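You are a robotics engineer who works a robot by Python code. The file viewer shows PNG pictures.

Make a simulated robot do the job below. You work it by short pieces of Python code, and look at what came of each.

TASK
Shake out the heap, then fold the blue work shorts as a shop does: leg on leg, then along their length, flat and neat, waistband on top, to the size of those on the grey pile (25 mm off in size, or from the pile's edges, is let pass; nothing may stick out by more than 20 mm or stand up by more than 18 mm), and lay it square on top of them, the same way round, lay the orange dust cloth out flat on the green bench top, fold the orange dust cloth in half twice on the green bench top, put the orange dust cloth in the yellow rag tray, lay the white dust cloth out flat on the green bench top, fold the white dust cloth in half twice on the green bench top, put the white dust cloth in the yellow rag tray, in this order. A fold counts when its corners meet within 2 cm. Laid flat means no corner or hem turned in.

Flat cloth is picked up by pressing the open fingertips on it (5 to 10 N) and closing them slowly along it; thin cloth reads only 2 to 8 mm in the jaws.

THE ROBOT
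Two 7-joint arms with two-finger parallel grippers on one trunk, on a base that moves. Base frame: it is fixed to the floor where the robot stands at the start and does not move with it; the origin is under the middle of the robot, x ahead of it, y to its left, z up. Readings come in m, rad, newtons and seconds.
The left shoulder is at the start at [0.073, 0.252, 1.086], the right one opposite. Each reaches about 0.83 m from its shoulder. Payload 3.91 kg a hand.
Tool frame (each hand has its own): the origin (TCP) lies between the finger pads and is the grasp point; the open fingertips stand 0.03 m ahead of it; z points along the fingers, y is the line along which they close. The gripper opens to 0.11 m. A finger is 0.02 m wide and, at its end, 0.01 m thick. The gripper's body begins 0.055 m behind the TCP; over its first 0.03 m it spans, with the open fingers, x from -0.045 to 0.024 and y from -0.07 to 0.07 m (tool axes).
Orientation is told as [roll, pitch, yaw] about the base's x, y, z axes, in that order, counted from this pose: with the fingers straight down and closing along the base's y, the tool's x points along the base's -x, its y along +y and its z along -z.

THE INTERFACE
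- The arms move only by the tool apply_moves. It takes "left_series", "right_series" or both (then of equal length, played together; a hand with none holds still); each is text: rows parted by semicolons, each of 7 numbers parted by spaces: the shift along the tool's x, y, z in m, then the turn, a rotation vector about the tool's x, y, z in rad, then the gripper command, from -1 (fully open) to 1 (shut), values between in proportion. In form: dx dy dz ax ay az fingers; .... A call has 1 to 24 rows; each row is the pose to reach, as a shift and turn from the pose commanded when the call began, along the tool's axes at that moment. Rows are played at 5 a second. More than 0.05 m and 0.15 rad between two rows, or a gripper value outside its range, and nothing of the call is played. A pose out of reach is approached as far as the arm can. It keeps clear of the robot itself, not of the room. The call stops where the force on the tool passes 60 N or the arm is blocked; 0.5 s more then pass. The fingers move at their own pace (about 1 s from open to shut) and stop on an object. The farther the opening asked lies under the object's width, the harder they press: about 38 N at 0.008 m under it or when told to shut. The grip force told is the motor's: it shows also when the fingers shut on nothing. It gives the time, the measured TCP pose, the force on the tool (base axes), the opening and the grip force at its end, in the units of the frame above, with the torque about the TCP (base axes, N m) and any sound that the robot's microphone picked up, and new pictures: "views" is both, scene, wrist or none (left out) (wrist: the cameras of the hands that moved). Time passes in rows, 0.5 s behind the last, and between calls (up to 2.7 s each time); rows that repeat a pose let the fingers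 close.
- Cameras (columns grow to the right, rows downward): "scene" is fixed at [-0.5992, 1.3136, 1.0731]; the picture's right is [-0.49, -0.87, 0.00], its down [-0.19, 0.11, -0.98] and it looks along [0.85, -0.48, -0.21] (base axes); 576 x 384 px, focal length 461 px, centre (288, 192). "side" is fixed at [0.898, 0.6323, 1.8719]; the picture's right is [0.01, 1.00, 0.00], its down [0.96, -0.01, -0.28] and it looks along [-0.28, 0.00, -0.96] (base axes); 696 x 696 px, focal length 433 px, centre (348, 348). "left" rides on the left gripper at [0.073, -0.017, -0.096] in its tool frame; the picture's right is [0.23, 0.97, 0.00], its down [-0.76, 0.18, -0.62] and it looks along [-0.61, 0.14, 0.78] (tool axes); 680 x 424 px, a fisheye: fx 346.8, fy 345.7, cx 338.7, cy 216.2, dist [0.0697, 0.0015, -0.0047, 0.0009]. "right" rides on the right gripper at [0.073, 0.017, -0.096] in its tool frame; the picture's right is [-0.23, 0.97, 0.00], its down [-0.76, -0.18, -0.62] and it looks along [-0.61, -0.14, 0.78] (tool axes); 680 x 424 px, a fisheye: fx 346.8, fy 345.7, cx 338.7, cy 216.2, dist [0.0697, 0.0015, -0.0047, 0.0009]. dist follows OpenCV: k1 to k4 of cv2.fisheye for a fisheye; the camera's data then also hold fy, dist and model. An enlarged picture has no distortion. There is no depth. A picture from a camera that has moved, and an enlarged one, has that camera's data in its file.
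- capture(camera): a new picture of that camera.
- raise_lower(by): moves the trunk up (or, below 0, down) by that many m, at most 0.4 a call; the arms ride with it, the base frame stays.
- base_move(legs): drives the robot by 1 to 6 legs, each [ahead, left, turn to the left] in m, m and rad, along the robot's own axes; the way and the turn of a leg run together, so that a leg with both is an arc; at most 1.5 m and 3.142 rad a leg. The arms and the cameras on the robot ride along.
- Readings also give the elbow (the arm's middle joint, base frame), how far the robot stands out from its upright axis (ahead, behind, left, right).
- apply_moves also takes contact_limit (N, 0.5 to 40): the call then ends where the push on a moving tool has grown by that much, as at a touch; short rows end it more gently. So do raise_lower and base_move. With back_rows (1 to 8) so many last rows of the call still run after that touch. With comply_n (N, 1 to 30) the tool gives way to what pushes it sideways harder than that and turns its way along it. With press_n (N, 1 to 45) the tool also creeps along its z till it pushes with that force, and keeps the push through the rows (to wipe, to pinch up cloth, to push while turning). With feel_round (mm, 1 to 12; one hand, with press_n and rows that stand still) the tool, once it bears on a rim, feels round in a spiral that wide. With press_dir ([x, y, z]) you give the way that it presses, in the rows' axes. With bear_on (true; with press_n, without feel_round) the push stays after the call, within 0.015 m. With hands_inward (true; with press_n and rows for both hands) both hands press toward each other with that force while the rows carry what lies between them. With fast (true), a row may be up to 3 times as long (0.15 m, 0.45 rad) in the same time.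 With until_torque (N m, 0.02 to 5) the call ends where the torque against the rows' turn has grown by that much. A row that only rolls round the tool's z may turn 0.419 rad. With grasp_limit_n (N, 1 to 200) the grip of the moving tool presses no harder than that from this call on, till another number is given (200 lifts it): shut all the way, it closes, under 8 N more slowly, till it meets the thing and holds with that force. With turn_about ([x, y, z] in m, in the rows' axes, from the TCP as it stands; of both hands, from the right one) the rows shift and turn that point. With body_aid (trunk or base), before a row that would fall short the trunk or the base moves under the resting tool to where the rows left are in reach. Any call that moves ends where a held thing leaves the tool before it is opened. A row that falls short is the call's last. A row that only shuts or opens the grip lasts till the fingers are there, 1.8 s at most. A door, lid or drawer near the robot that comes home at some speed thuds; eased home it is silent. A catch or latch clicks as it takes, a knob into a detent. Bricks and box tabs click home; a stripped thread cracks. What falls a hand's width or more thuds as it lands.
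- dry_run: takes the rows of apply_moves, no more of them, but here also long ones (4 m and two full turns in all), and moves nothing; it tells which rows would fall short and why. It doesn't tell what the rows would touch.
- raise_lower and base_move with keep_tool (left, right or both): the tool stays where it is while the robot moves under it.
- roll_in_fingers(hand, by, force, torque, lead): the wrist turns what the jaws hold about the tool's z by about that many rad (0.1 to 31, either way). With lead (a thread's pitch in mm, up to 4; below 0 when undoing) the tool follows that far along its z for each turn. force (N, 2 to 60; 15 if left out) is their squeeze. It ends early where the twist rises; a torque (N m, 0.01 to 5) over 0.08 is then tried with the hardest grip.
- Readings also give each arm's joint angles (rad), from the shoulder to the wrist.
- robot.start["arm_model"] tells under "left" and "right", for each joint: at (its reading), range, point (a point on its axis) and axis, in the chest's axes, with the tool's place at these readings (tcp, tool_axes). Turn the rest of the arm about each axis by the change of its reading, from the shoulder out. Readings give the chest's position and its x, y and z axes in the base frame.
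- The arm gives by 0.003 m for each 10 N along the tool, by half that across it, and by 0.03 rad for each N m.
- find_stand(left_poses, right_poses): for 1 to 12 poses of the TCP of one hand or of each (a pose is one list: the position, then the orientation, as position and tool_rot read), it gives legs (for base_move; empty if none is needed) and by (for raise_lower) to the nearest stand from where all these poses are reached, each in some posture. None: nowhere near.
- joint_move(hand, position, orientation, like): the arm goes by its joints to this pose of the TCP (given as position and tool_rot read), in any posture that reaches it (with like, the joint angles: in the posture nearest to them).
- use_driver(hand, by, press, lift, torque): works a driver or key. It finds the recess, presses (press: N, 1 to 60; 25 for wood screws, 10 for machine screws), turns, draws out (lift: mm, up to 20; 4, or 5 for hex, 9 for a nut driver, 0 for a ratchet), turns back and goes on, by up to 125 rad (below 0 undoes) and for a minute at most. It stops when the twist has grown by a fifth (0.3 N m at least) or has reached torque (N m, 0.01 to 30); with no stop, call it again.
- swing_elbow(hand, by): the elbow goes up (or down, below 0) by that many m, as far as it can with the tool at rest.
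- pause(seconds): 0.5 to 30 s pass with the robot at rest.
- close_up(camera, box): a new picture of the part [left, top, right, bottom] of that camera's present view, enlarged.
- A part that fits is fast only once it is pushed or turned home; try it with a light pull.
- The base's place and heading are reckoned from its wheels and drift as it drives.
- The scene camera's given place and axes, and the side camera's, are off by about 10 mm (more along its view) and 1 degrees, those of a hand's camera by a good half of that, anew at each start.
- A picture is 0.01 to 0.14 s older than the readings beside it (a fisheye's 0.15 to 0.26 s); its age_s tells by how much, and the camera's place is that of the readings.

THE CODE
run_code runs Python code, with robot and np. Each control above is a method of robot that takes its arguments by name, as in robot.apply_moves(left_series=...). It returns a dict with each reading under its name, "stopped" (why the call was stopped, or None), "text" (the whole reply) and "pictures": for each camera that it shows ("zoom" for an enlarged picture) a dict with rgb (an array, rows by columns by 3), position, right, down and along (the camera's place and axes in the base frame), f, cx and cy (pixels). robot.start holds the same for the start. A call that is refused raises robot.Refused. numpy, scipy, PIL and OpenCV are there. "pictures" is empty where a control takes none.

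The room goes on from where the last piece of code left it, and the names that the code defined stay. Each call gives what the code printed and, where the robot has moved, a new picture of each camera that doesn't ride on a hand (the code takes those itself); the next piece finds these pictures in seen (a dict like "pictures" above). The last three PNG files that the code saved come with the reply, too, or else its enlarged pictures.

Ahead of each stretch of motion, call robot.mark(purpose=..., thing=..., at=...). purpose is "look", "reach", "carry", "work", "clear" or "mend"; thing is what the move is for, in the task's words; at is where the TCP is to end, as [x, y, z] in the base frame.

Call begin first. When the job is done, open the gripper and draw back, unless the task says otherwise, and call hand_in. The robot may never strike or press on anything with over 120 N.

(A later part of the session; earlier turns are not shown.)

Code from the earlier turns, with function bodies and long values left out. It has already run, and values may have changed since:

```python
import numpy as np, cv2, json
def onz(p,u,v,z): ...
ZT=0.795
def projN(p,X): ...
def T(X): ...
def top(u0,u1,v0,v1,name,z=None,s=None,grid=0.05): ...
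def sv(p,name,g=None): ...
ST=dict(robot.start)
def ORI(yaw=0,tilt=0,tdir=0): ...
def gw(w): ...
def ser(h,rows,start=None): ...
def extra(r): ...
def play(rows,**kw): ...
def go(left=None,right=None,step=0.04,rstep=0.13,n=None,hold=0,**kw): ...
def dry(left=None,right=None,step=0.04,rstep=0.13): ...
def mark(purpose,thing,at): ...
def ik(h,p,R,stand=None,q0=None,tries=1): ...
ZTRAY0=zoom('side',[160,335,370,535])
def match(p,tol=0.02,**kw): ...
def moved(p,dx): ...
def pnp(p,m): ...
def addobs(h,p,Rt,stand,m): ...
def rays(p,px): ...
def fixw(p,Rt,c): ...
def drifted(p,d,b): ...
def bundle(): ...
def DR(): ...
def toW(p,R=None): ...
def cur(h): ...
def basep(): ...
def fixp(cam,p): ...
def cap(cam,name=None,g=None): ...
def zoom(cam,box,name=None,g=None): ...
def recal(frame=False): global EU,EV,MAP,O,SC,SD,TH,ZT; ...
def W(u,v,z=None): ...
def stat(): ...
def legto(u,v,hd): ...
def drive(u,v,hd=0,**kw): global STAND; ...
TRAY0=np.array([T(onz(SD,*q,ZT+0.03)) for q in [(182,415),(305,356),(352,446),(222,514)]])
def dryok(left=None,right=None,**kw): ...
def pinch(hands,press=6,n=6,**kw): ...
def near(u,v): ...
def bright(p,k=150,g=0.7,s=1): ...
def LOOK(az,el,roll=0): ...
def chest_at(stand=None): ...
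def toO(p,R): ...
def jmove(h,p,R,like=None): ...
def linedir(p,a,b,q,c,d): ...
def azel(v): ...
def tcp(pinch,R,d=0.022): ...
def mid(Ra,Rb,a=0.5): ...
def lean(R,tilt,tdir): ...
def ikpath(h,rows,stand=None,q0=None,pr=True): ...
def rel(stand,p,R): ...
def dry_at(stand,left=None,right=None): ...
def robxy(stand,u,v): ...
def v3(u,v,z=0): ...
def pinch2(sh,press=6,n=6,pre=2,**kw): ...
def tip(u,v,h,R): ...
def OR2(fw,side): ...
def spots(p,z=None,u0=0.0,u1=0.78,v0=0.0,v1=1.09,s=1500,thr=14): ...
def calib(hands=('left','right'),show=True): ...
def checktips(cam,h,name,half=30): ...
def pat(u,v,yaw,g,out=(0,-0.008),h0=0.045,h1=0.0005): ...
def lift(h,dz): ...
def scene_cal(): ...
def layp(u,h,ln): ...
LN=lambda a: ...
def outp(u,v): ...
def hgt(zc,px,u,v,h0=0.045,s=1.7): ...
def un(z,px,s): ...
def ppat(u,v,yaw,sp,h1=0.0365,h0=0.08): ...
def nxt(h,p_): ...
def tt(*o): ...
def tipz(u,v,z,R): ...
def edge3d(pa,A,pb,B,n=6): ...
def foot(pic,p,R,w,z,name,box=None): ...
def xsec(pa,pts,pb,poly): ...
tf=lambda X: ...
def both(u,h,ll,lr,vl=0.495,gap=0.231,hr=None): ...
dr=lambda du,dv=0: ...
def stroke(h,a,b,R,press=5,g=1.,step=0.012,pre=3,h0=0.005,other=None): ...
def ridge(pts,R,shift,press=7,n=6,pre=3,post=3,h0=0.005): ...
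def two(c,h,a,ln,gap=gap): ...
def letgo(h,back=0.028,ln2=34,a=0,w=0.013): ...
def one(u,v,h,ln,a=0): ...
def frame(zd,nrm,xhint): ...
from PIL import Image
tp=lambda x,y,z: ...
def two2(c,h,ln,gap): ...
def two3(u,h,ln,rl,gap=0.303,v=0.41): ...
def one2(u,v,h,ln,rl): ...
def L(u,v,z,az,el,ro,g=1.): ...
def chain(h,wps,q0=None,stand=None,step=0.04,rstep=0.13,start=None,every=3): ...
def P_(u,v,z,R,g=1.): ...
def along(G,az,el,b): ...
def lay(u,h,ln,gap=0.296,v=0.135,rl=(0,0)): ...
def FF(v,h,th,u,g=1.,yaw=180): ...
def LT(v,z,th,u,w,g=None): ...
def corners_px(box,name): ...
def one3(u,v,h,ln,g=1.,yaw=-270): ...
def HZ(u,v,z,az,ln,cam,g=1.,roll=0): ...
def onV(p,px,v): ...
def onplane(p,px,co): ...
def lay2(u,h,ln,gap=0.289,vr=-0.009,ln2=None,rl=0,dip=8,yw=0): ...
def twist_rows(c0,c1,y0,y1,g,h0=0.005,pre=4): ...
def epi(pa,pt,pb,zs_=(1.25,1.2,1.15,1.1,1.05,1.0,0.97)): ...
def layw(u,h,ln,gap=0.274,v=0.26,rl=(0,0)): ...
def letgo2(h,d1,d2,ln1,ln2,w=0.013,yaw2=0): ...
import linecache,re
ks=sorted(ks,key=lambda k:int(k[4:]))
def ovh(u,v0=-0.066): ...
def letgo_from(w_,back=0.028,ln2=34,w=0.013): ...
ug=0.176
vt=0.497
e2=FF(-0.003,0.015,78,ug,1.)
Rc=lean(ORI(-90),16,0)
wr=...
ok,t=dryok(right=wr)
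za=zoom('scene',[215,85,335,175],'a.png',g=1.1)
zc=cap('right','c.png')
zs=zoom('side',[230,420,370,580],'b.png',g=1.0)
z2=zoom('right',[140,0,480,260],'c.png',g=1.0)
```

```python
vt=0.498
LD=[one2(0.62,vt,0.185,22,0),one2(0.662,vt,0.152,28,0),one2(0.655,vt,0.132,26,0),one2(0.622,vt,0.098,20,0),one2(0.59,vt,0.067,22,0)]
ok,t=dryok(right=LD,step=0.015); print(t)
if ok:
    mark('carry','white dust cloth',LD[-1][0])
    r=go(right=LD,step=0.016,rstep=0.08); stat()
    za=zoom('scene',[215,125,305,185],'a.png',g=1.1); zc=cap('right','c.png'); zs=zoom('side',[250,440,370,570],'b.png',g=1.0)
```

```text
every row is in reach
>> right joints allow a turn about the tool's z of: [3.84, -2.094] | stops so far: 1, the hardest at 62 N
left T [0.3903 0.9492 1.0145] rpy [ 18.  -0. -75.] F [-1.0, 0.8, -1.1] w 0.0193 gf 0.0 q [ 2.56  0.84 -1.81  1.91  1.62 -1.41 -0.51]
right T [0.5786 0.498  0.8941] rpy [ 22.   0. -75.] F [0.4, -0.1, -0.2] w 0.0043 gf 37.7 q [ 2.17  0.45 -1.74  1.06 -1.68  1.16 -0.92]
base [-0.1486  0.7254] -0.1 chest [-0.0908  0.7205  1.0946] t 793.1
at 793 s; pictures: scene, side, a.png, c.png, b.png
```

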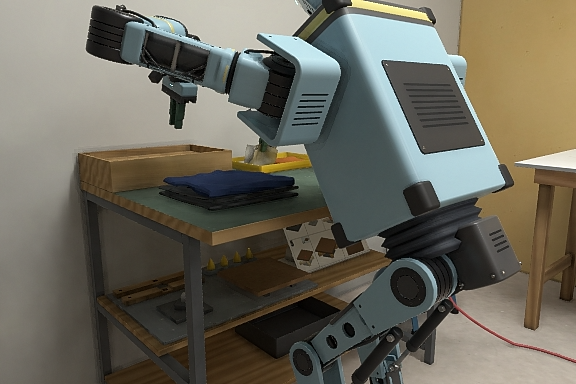

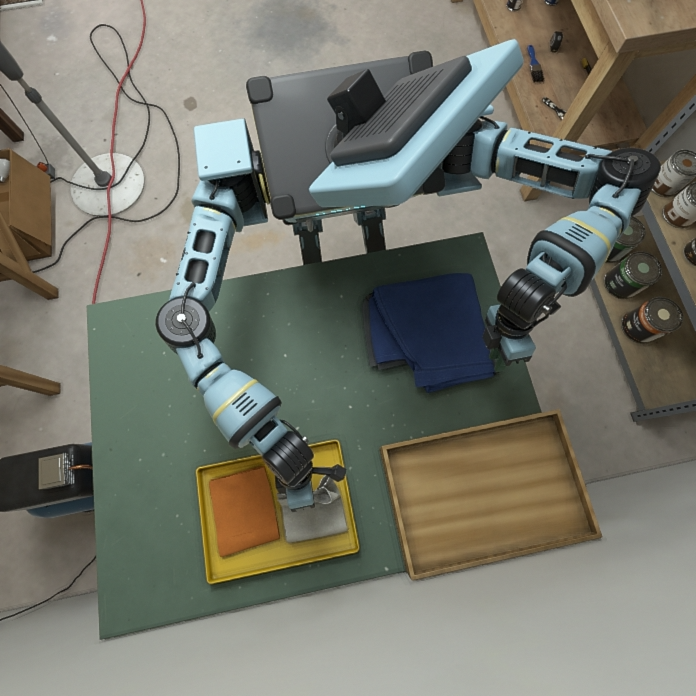

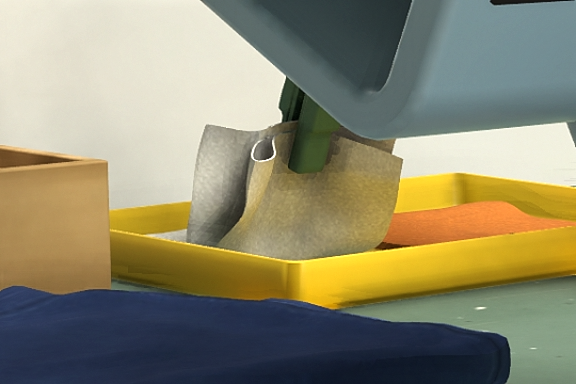

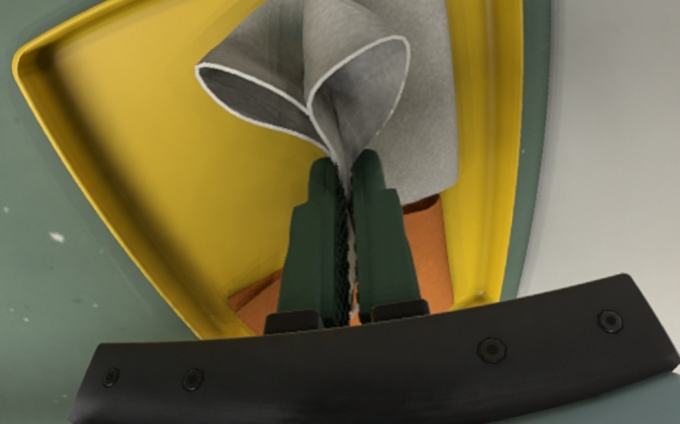

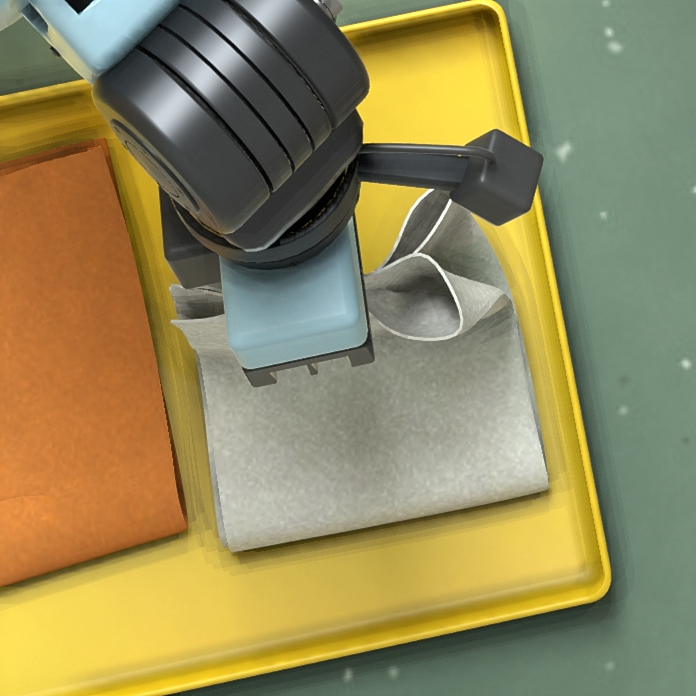

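```python
LD=[one2(0.564,vt,0.045,30,0),one2(0.544,vt,0.026,44,0),one2(0.54,vt,0.022,49,0)]
ok,t=dryok(right=LD,step=0.011); print(t)
if ok:
    mark('carry','white dust cloth',LD[-1][0])
    r=go(right=LD,step=0.011,rstep=0.07); stat()
    za=zoom('scene',[215,125,305,185],'a.png',g=1.1); zc=cap('right','c.png'); zs=zoom('side',[250,435,370,565],'b.png',g=1.0)
```

```text
every row is in reach
>> right joints allow a turn about the tool's z of: [3.84, -3.491] | stops so far: 1, the hardest at 62 N
left T [0.3903 0.9491 1.0145] rpy [ 18.  -0. -75.] F [0.2, 0.2, 0.5] w 0.0193 gf 0.0 q [ 2.56  0.84 -1.81  1.91  1.61 -1.41 -0.51]
right T [0.5165 0.4988 0.8402] rpy [ 49.  -0. -75.] F [0.0, -0.5, -0.8] w 0.0043 gf 38.2 q [ 2.05  0.72 -1.87  1.72 -2.58  0.95 -0.11]
base [-0.1486  0.7254] -0.1 chest [-0.0903  0.7202  1.097 ] t 795.5
at 796 s; pictures: scene, side, a.png, c.png, b.png
```

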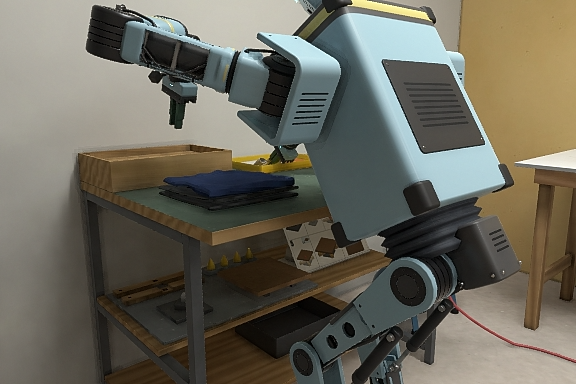

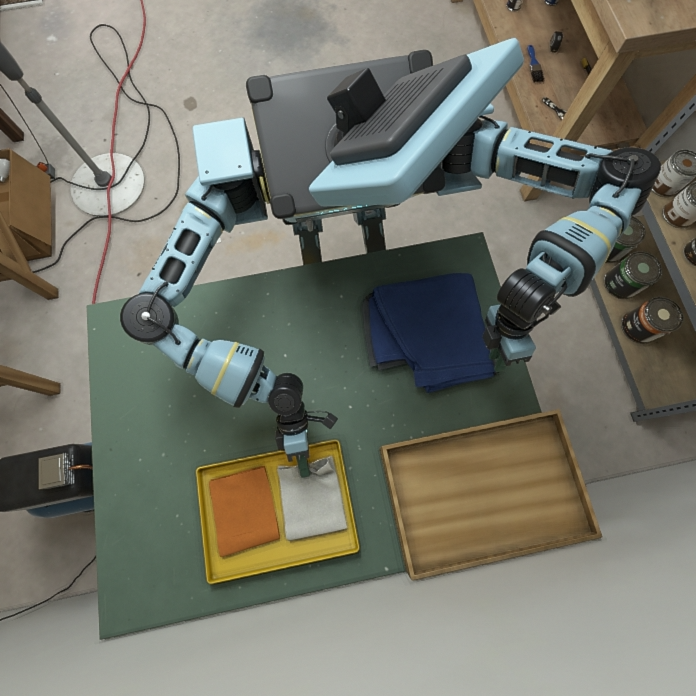

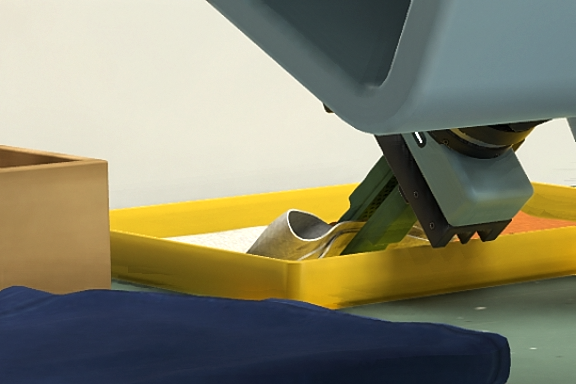

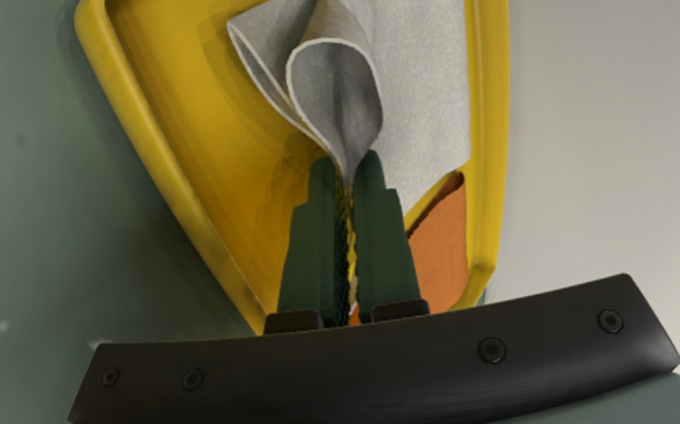

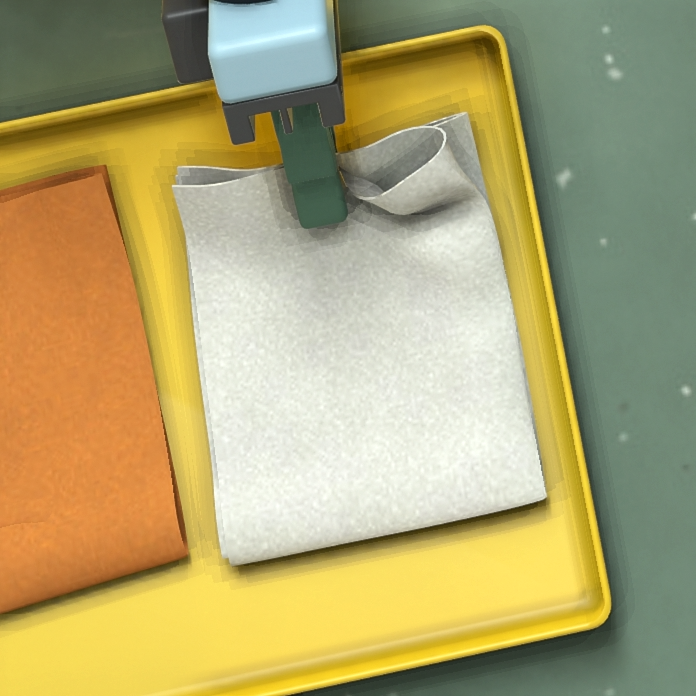

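```python
p1,R1,_=one2(0.54,vt,0.022,49,0)
wr=[(p1-0.002*R1[:,2],R1,gw(0.013)),(p1-0.018*R1[:,2],R1,gw(0.014)),(p1-0.04*R1[:,2]+[0,0,0.002],R1,gw(0.015)),one2(0.482,0.47,0.085,26,0)[:2]+(gw(0.022),)]
ok,t=dryok(right=wr,step=0.012); print(t)
if ok:
    mark('clear','white dust cloth',wr[-1][0])
    r=go(right=wr[:3],step=0.009,rstep=0.07); r=go(right=wr[3:],step=0.025); stat()
    za=zoom('scene',[215,125,305,185],'a.png',g=1.1); zc=cap('right','c.png'); zs=zoom('side',[250,435,370,565],'b.png',g=1.0)
```

```text
every row is in reach
>> right joints allow a turn about the tool's z of: [3.84, -3.316] | stops so far: 1, the hardest at 62 N
>> right joints allow a turn about the tool's z of: [3.665, -2.443] | stops so far: 1, the hardest at 62 N
left T [0.3903 0.9491 1.0143] rpy [ 18.  -0. -75.] F [-0.7, 0.1, 0.0] w 0.0193 gf 0.2 q [ 2.55  0.84 -1.81  1.91  1.61 -1.4  -0.51]
right T [0.4685 0.4691 0.9116] rpy [ 26.  -0. -75.] F [-0.6, 0.3, -1.2] w 0.0225 gf 0.0 q [ 2.3   0.8  -1.85  1.73 -1.84  1.15 -0.55]
base [-0.1486  0.7254] -0.1 chest [-0.0908  0.719   1.0981] t 798.5
at 798 s; pictures: scene, side, a.png, c.png, b.png
```

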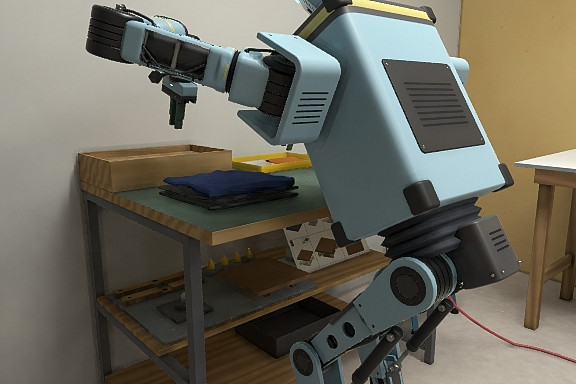

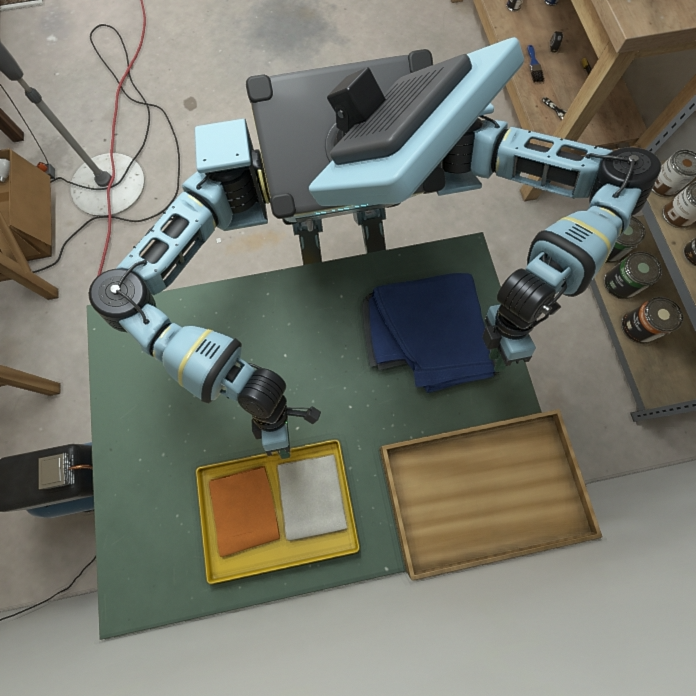

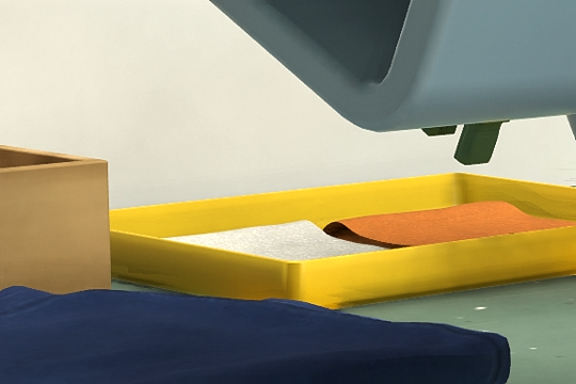

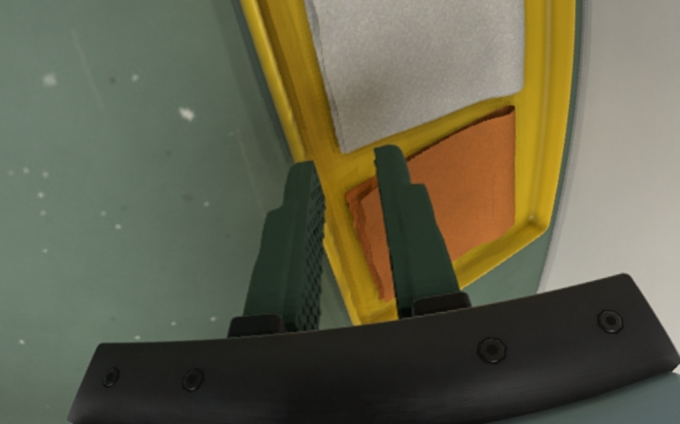

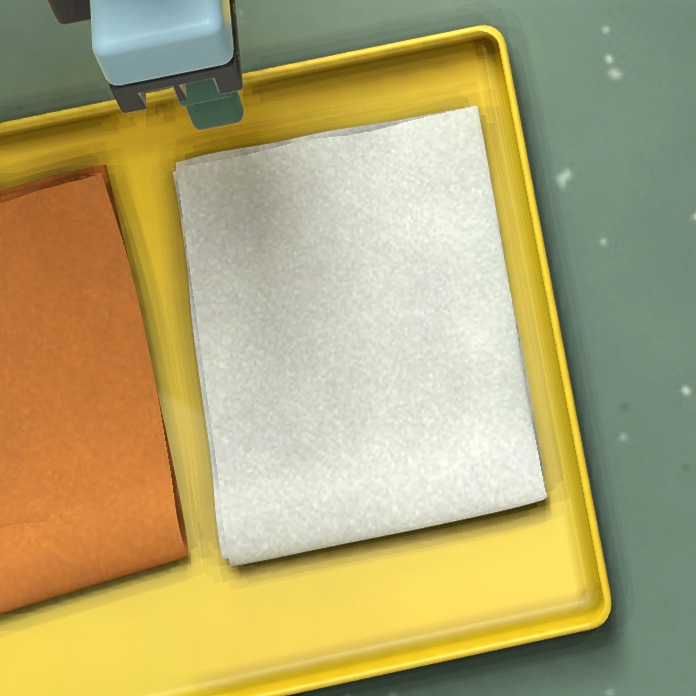

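```python
print([T(onz(zc,*q,0.837)) for q in ((243,3),(293,152),(352,315))])
z2=zoom('right',[270,0,400,170],'c.png',g=1.1); z3=zoom('side',[272,448,342,478],'b.png',g=0.9)
print(TRAY0)
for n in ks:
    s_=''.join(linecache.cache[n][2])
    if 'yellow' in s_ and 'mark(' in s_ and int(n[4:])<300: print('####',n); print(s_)
```

```text
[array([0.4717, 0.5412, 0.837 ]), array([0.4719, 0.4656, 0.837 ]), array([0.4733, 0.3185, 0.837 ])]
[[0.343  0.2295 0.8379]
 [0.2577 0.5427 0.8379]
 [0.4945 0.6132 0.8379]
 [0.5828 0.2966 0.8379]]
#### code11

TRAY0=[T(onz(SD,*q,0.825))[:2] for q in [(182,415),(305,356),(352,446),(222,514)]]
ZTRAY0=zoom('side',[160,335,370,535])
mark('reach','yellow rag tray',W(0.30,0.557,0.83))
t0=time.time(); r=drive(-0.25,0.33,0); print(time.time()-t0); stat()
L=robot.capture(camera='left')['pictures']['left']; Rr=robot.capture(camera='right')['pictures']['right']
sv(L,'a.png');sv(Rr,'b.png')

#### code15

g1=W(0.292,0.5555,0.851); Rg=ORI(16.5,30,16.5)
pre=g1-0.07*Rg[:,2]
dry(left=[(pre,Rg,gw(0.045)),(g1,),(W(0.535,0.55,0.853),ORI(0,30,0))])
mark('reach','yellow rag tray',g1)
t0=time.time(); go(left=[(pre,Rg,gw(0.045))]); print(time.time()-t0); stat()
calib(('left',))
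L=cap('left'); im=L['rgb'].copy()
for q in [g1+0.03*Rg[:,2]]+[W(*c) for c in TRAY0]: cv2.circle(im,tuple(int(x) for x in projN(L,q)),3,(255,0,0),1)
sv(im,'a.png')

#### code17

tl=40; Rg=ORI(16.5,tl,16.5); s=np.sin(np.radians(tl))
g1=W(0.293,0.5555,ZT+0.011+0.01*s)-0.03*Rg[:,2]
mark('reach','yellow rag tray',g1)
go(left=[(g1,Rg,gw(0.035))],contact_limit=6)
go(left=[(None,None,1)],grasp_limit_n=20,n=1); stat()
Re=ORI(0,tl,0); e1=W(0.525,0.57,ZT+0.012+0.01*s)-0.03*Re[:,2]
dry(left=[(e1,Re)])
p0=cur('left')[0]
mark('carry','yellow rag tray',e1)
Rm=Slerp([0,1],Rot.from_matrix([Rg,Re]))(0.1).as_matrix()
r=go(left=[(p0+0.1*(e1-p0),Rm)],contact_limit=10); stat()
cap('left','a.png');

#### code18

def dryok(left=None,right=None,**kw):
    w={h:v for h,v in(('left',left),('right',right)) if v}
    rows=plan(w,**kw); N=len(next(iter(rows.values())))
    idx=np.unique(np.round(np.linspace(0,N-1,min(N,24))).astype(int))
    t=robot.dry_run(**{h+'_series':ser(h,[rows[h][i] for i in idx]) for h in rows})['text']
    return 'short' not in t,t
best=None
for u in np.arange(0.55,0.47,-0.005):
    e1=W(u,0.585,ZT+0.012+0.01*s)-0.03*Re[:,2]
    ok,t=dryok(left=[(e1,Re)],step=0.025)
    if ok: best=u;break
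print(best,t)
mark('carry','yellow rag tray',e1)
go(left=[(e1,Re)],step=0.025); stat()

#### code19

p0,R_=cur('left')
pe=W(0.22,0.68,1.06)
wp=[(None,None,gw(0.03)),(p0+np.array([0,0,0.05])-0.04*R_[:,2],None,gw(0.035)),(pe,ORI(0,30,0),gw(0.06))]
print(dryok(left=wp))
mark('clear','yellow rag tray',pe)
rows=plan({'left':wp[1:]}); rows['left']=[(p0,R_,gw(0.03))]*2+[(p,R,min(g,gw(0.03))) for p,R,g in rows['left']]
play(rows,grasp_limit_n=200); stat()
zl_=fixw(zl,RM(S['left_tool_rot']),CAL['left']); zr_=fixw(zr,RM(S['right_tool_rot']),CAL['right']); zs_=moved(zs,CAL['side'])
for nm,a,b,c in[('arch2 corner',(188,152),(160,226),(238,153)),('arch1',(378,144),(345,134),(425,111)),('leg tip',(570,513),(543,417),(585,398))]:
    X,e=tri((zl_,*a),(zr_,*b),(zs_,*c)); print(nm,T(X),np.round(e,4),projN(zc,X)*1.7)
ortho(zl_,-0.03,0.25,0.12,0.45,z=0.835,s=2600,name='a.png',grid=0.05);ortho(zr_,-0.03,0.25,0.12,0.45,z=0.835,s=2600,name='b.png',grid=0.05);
at 798 s; pictures: c.png, b.png
```

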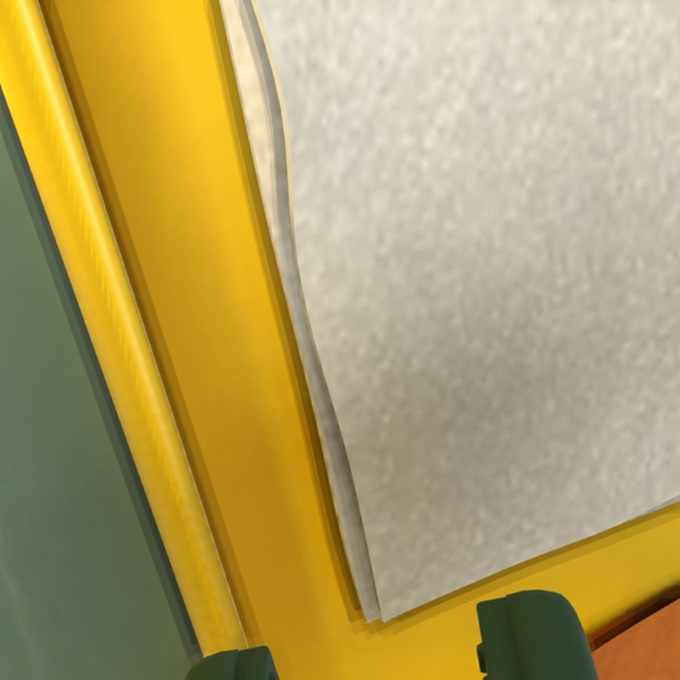

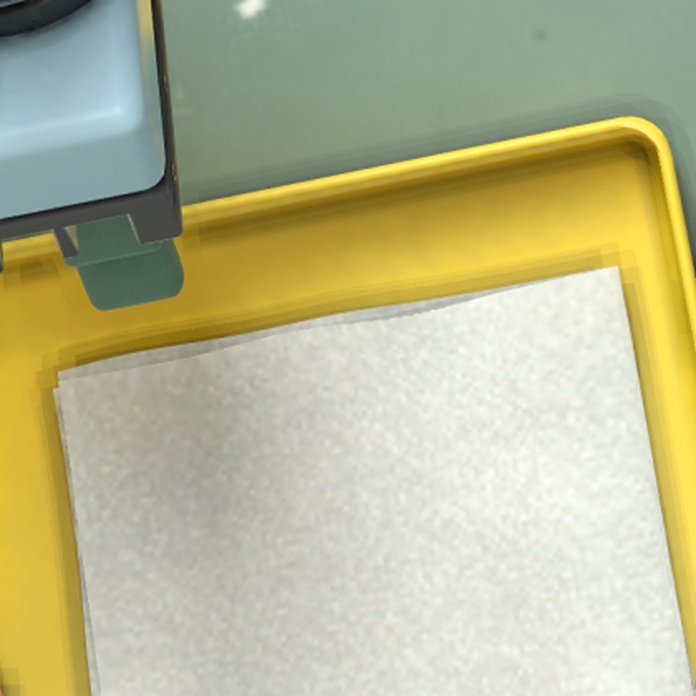

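```python
print([T(onz(z2,*q,0.837)) for q in ((45,3),(243,645))])
Rv=ORI(-90); gt=np.array([0.4785,0.4215]); g24=gw(0.024)
R5=lean(ORI(-90),6,0)
w1=[(tip(0.479,0.432,0.062,R5),R5,g24),(tip(*gt,0.044,Rv),Rv,g24)]
w2=[(tip(*gt,0.018,Rv),Rv,g24)]
Re_=ORI(-90+15.7); ge=np.array([0.3018,0.3864])
ok,t=dryok(right=w1+w2+[(tip(*ge,0.018,Re_),Re_,1.)]); print(t)
if ok:
    mark('reach','yellow rag tray',w2[-1][0])
    r=go(right=w1,step=0.02,rstep=0.1)
    r=go(right=w2,step=0.01,contact_limit=6); stat()
    zc=zoom('right',[230,40,480,280],'c.png',g=1.0); zs=zoom('side',[190,420,370,590],'b.png',g=1.0)
```

```text
[array([0.4785, 0.5397, 0.837 ]), array([0.4773, 0.4581, 0.837 ])]
every row is in reach
>> right joints allow a turn about the tool's z of: [4.014, -1.92] | stops so far: 1, the hardest at 62 N
>> right joints allow a turn about the tool's z of: [4.014, -1.92] | stops so far: 1, the hardest at 62 N
left T [0.3903 0.9492 1.0145] rpy [ 18.  -0. -75.] F [-0.1, -0.5, -0.1] w 0.0193 gf 0.2 q [ 2.55  0.84 -1.81  1.91  1.61 -1.4  -0.51]
right T [0.4778 0.4218 0.8472] rpy [  0.   0. -75.] F [0.5, 0.0, -0.1] w 0.0233 gf 0.0 q [ 2.16  0.66 -1.83  1.24 -1.46  1.37 -1.01]
base [-0.1486  0.7254] -0.1 chest [-0.0909  0.719   1.0981] t 801.3
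at 801 s; pictures: scene, side, c.png, b.png
```

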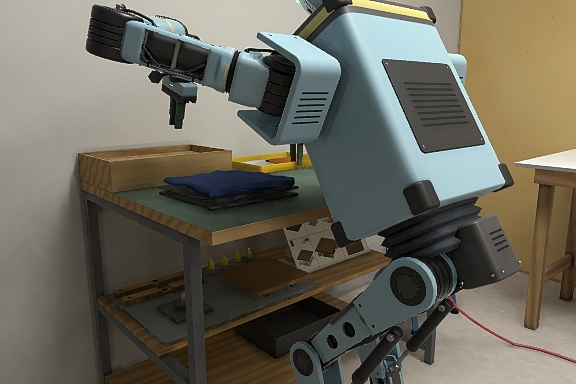

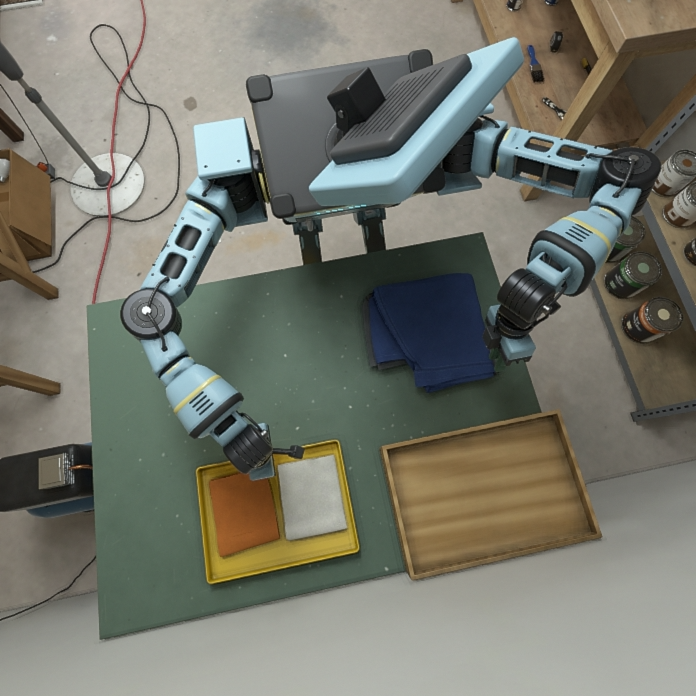

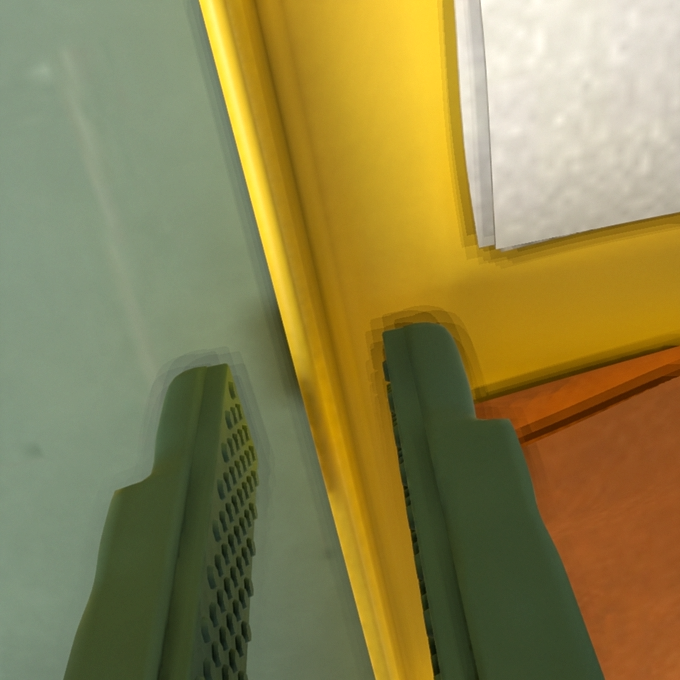

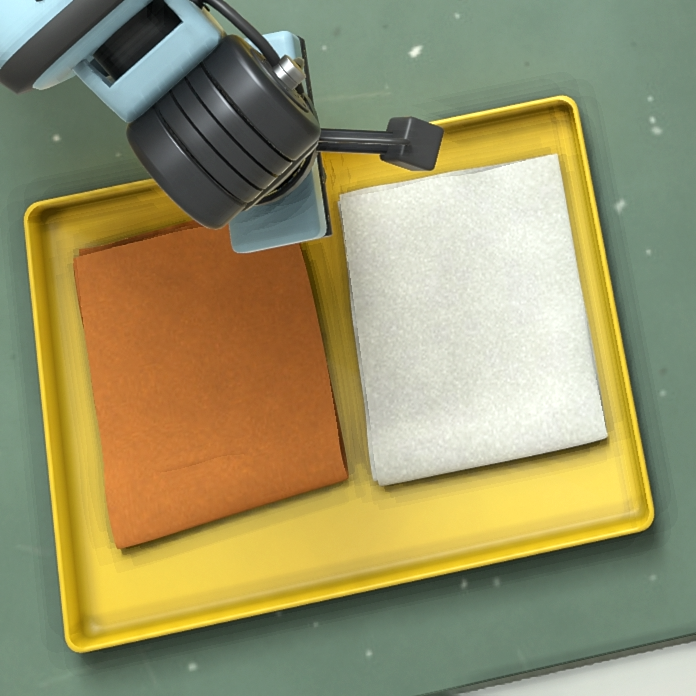

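```python
mark('carry','yellow rag tray',tip(*ge,0.018,Re_))
r=go(right=[(tip(*gt,0.018,Rv),Rv,1.)],grasp_limit_n=20,n=1); stat()
if not r['stopped'] and ST['right_gripper_width']>0.001:
    r=go(right=[(tip(*ge,0.018,Re_),Re_,1.)],step=0.014,rstep=0.05); stat()
zs=zoom('side',[160,335,370,535],'b.png',g=1.0); sv(fixp('side',ZTRAY0) if False else ZTRAY0,'a.png')
```

```text
>> right joints allow a turn about the tool's z of: [4.014, -1.92] | stops so far: 1, the hardest at 62 N
left T [0.3902 0.9492 1.0145] rpy [ 18.  -0. -75.] F [0.5, 0.7, -0.2] w 0.0193 gf 0.0 q [ 2.55  0.84 -1.81  1.91  1.61 -1.4  -0.51]
right T [0.48   0.4211 0.8479] rpy [  0.  -0. -75.] F [-0.8, 0.0, -0.7] w 0.0083 gf 0.1 q [ 2.16  0.66 -1.83  1.23 -1.46  1.37 -1.01]
base [-0.1486  0.7254] -0.1 chest [-0.0908  0.7191  1.0981] t 802.0
>> right joints allow a turn about the tool's z of: [3.84, -1.92] | stops so far: 1, the hardest at 62 N
left T [0.3902 0.9494 1.0144] rpy [ 18.  -0. -75.] F [0.4, 0.1, -0.1] w 0.0193 gf 0.0 q [ 2.56  0.84 -1.81  1.91  1.62 -1.41 -0.51]
right T [0.2999 0.3872 0.8469] rpy [  0.  -0. -59.] F [-0.2, 0.2, 1.6] w 0.0027 gf 19.1 q [ 2.27  1.16 -1.92  2.05 -1.61  1.37 -0.97]
base [-0.1486  0.7254] -0.1 chest [-0.0906  0.7203  1.0949] t 805.4
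at 805 s; pictures: scene, side, b.png, a.png
```

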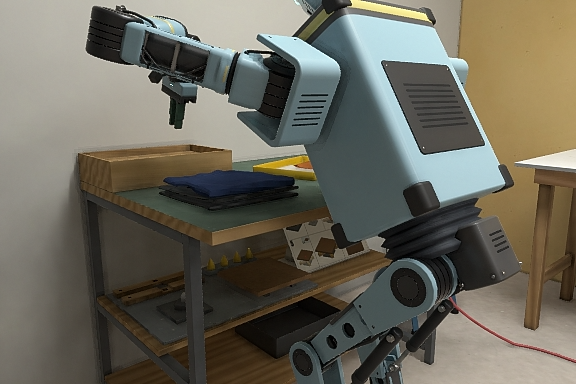

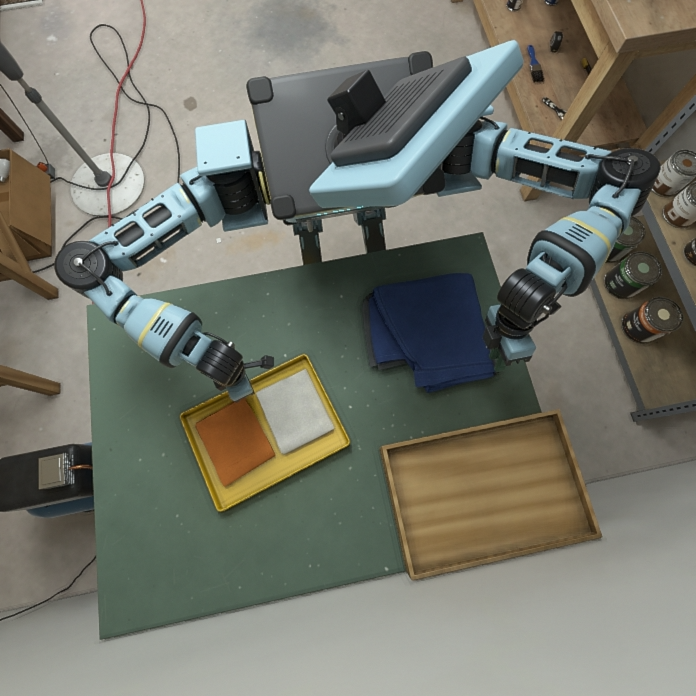

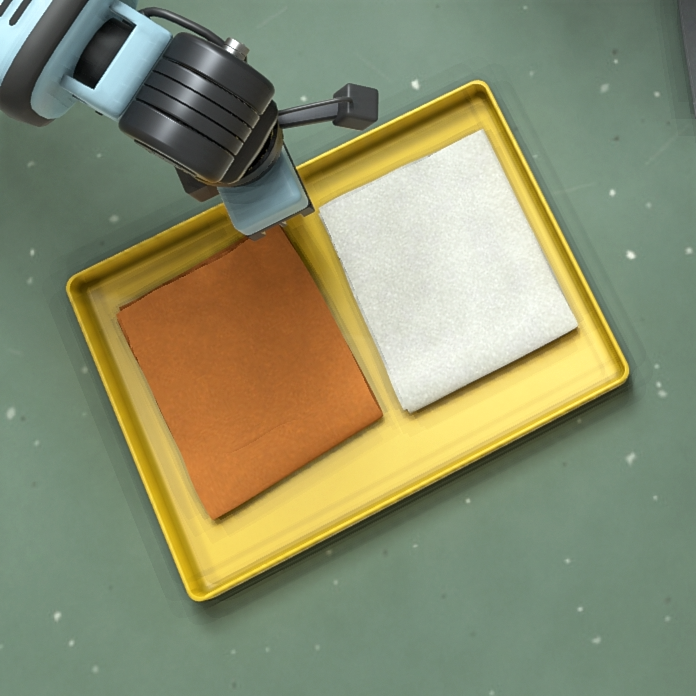

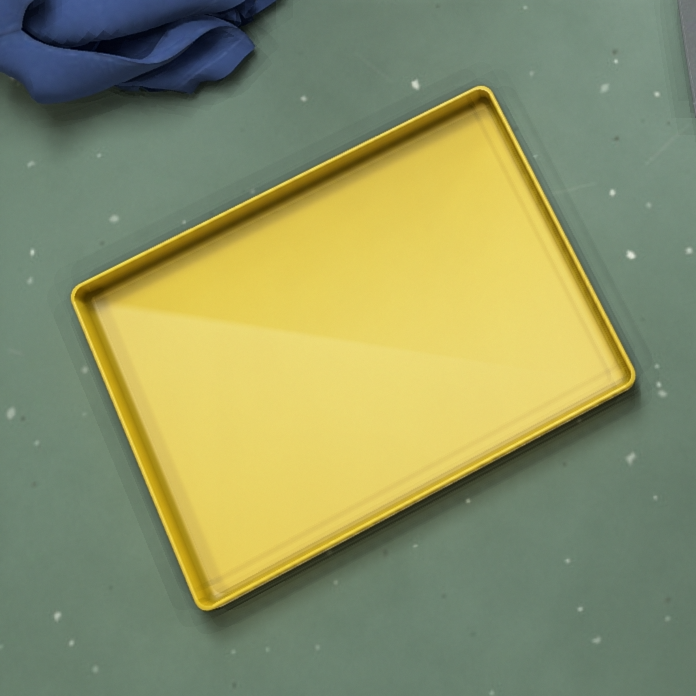

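```python
p0,R_=cur('right'); pl0,Rl0=cur('left')
Rb=lean(ORI(-82),10,0)
pe=tip(0.29,0.40,0.19,Rb)
mark('clear','yellow rag tray',pe)
r=play({'right':[(p0,R_,gw(0.02))]},grasp_limit_n=200); print(ST['right_gripper_width'])
if ST['right_gripper_width']>0.012:
    wr=[(p0+[0,0,0.04],R_,gw(0.022)),(p0+[0,0,0.10],mid(R_,Rb,0.4),gw(0.06)),(pe,Rb,-1.)]
    wl=[(pl0+[0,0,0.008],Rl0,gw(0.04)),(pl0+v3(-0.015,0,0.02),Rl0,gw(0.075)),(pl0+v3(-0.04,0,0.03),Rl0,-1.)]
    ok,t=dryok(left=wl,right=wr); print(t)
    if ok:
        r=go(left=wl,right=wr,step=0.025)
        mark('clear','yellow rag tray',pe+v3(-0.33,0))
        r=drive(-0.48,0.725,0)
stat()
zs=top(0.05,0.50,0.62,1.10,'a.png',z=0.85,grid=0.02); zb=zoom('side',[160,335,370,535],'b.png',g=1.0); za=zoom('scene',[145,150,325,230],'c.png',g=1.3)
```

```text
>> right joints allow a turn about the tool's z of: [3.84, -1.92] | stops so far: 1, the hardest at 62 N
0.0197
every row is in reach
>> left joints allow a turn about the tool's z of: [2.443, -3.491] | right joints allow a turn about the tool's z of: [3.665, -2.269] | stops so far: 1, the hardest at 62 N
>> stops so far: 1, the hardest at 62 N
left T [0.0215 0.9286 1.0442] rpy [ 18.  -0. -75.] F [-0.6, -0.7, -0.2] w 0.1099 gf 0.1 q [ 2.63  0.89 -1.75  2.03  1.68 -1.49 -0.45]
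right T [-0.0397  0.3779  1.0188] rpy [ 10.  -2. -67.] F [0.2, 0.2, -0.1] w 0.1096 gf 0.0 q [ 2.61  1.21 -1.74  2.16 -1.4   1.62 -0.76]
base [-0.473   0.6968] -0.1 chest [-0.4182  0.6976  1.095 ] t 810.0
at 810 s; pictures: scene, side, a.png, b.png, c.png
```

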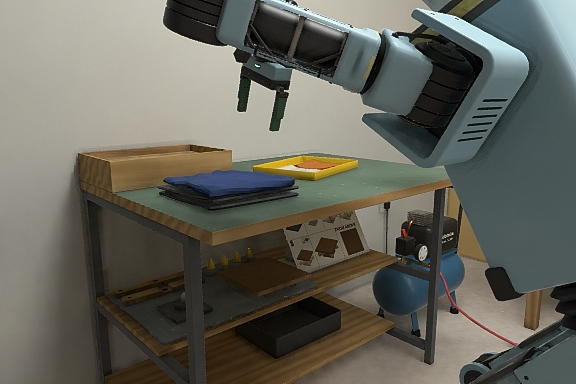

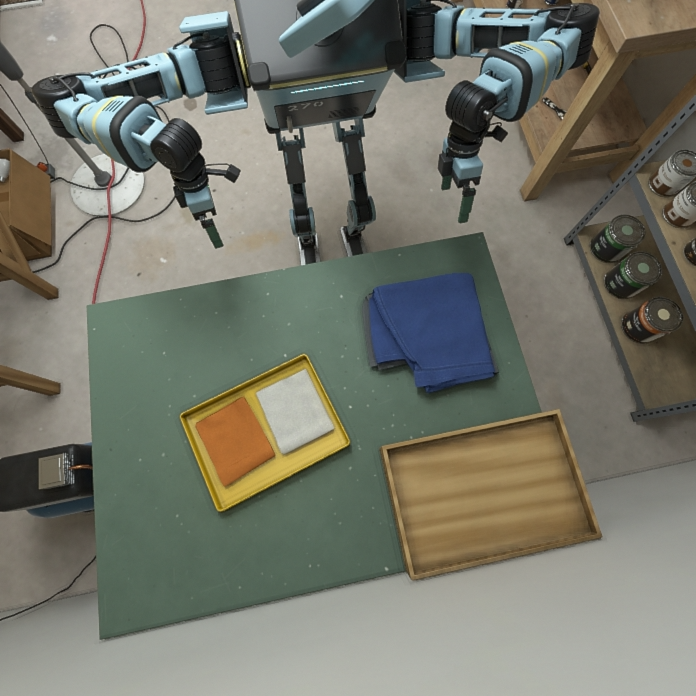

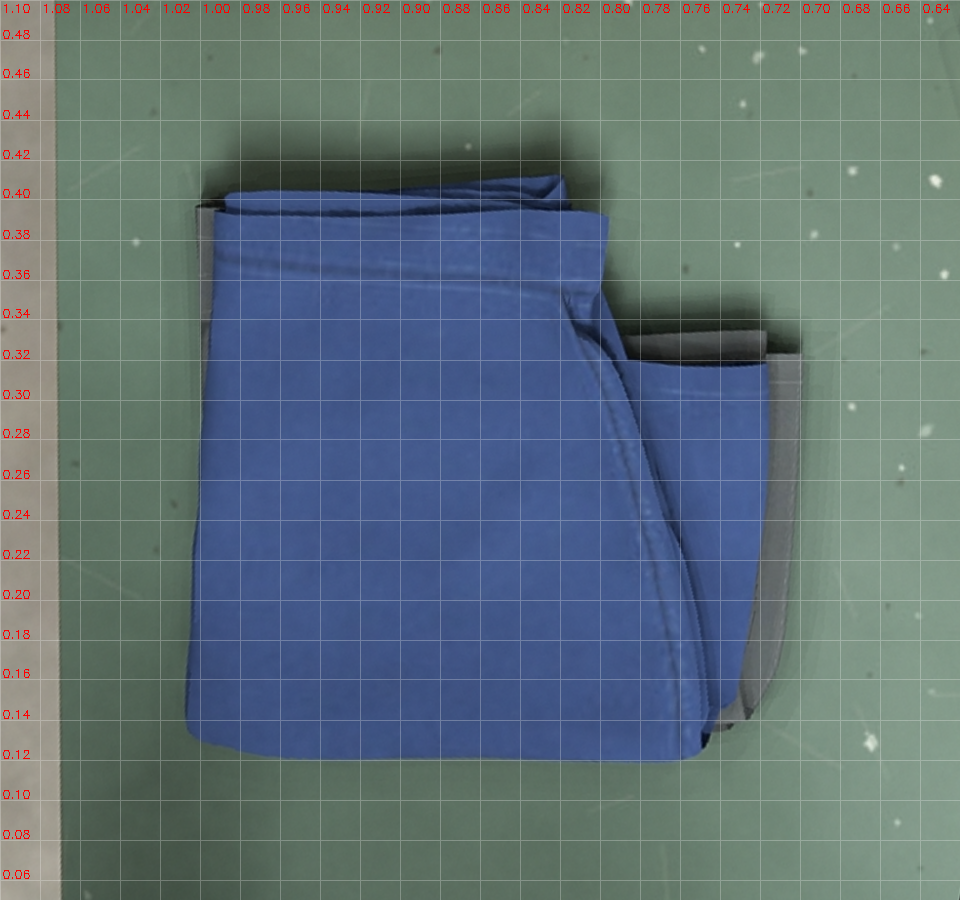

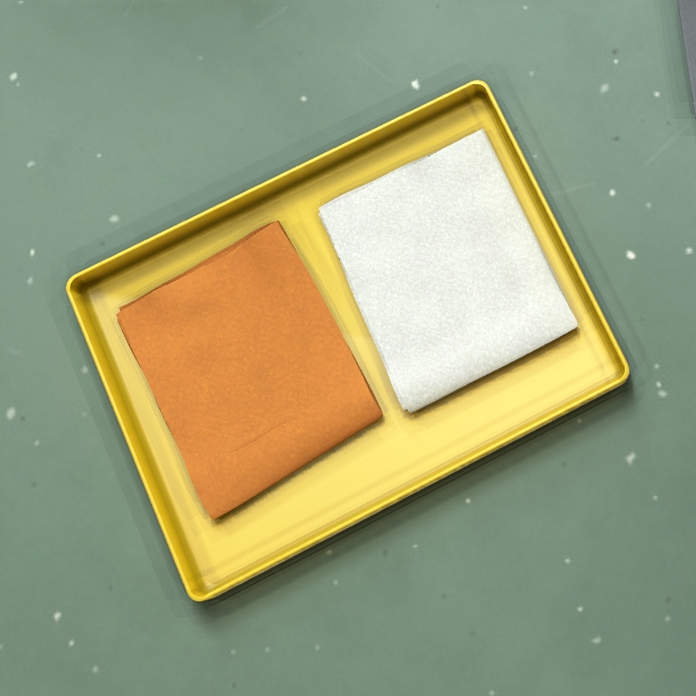

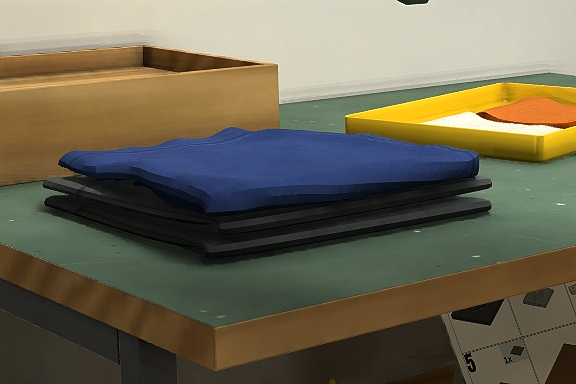

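```python
s0=robot.start['pictures']
a=s0['side']['rgb']; b=robot.capture(camera='side')['pictures']['side']['rgb']
Image.fromarray(np.hstack([a,b]).astype(np.uint8)).save('a.png')
a=s0['scene']['rgb']; b=robot.capture(camera='scene')['pictures']['scene']['rgb']
Image.fromarray(np.hstack([a,b]).astype(np.uint8)).save('b.png')
```

```text
at 810 s; pictures: a.png, b.png
```

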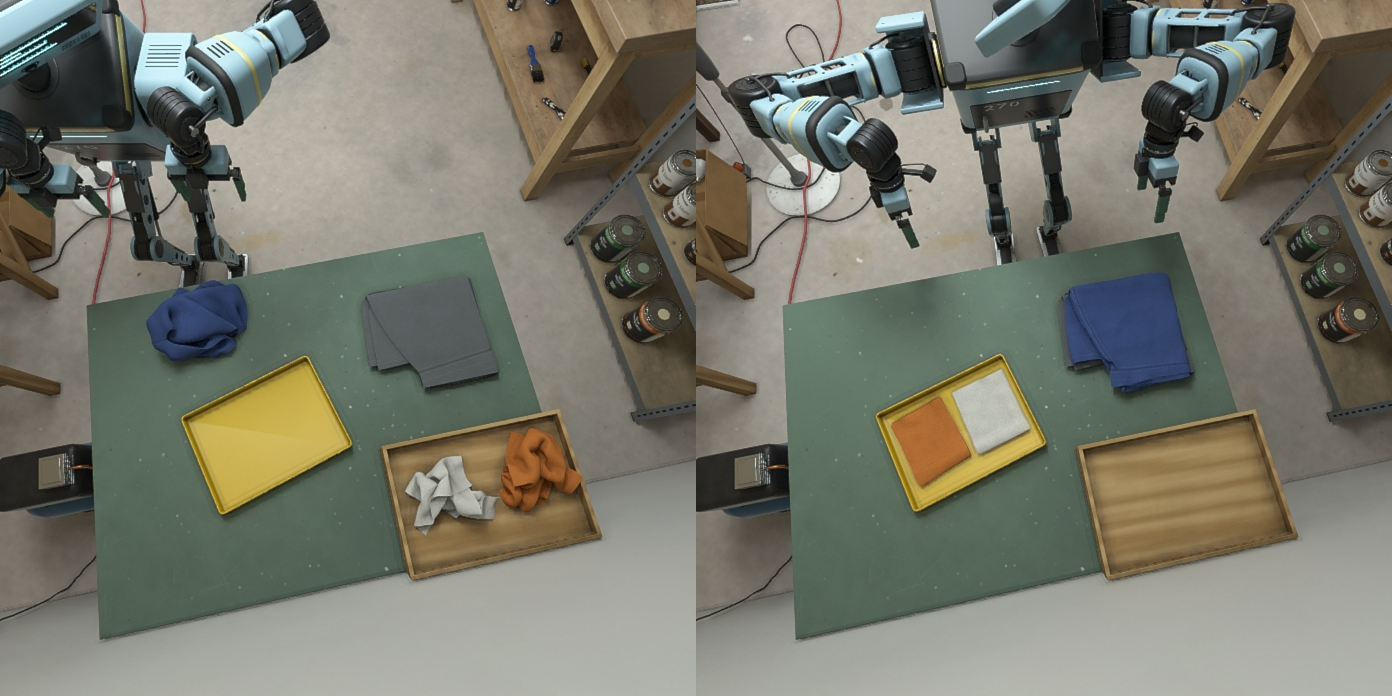

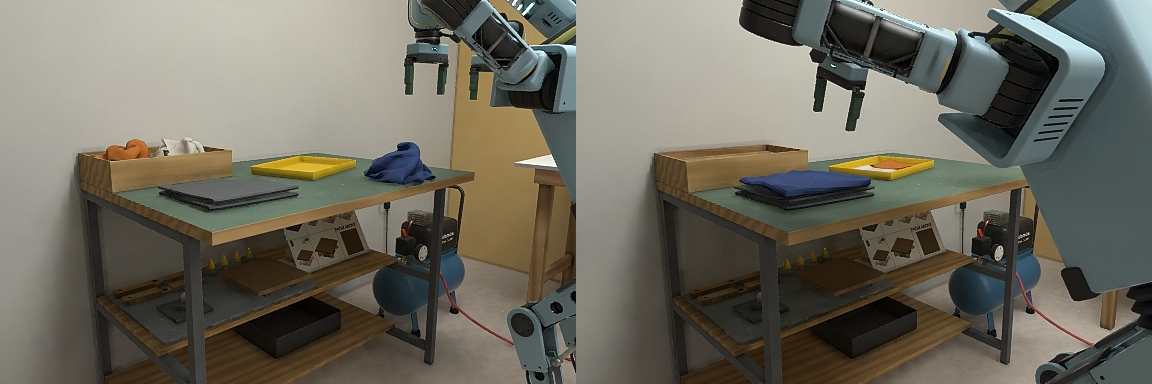

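Request:
hand_in()

```text
Handed in.
```

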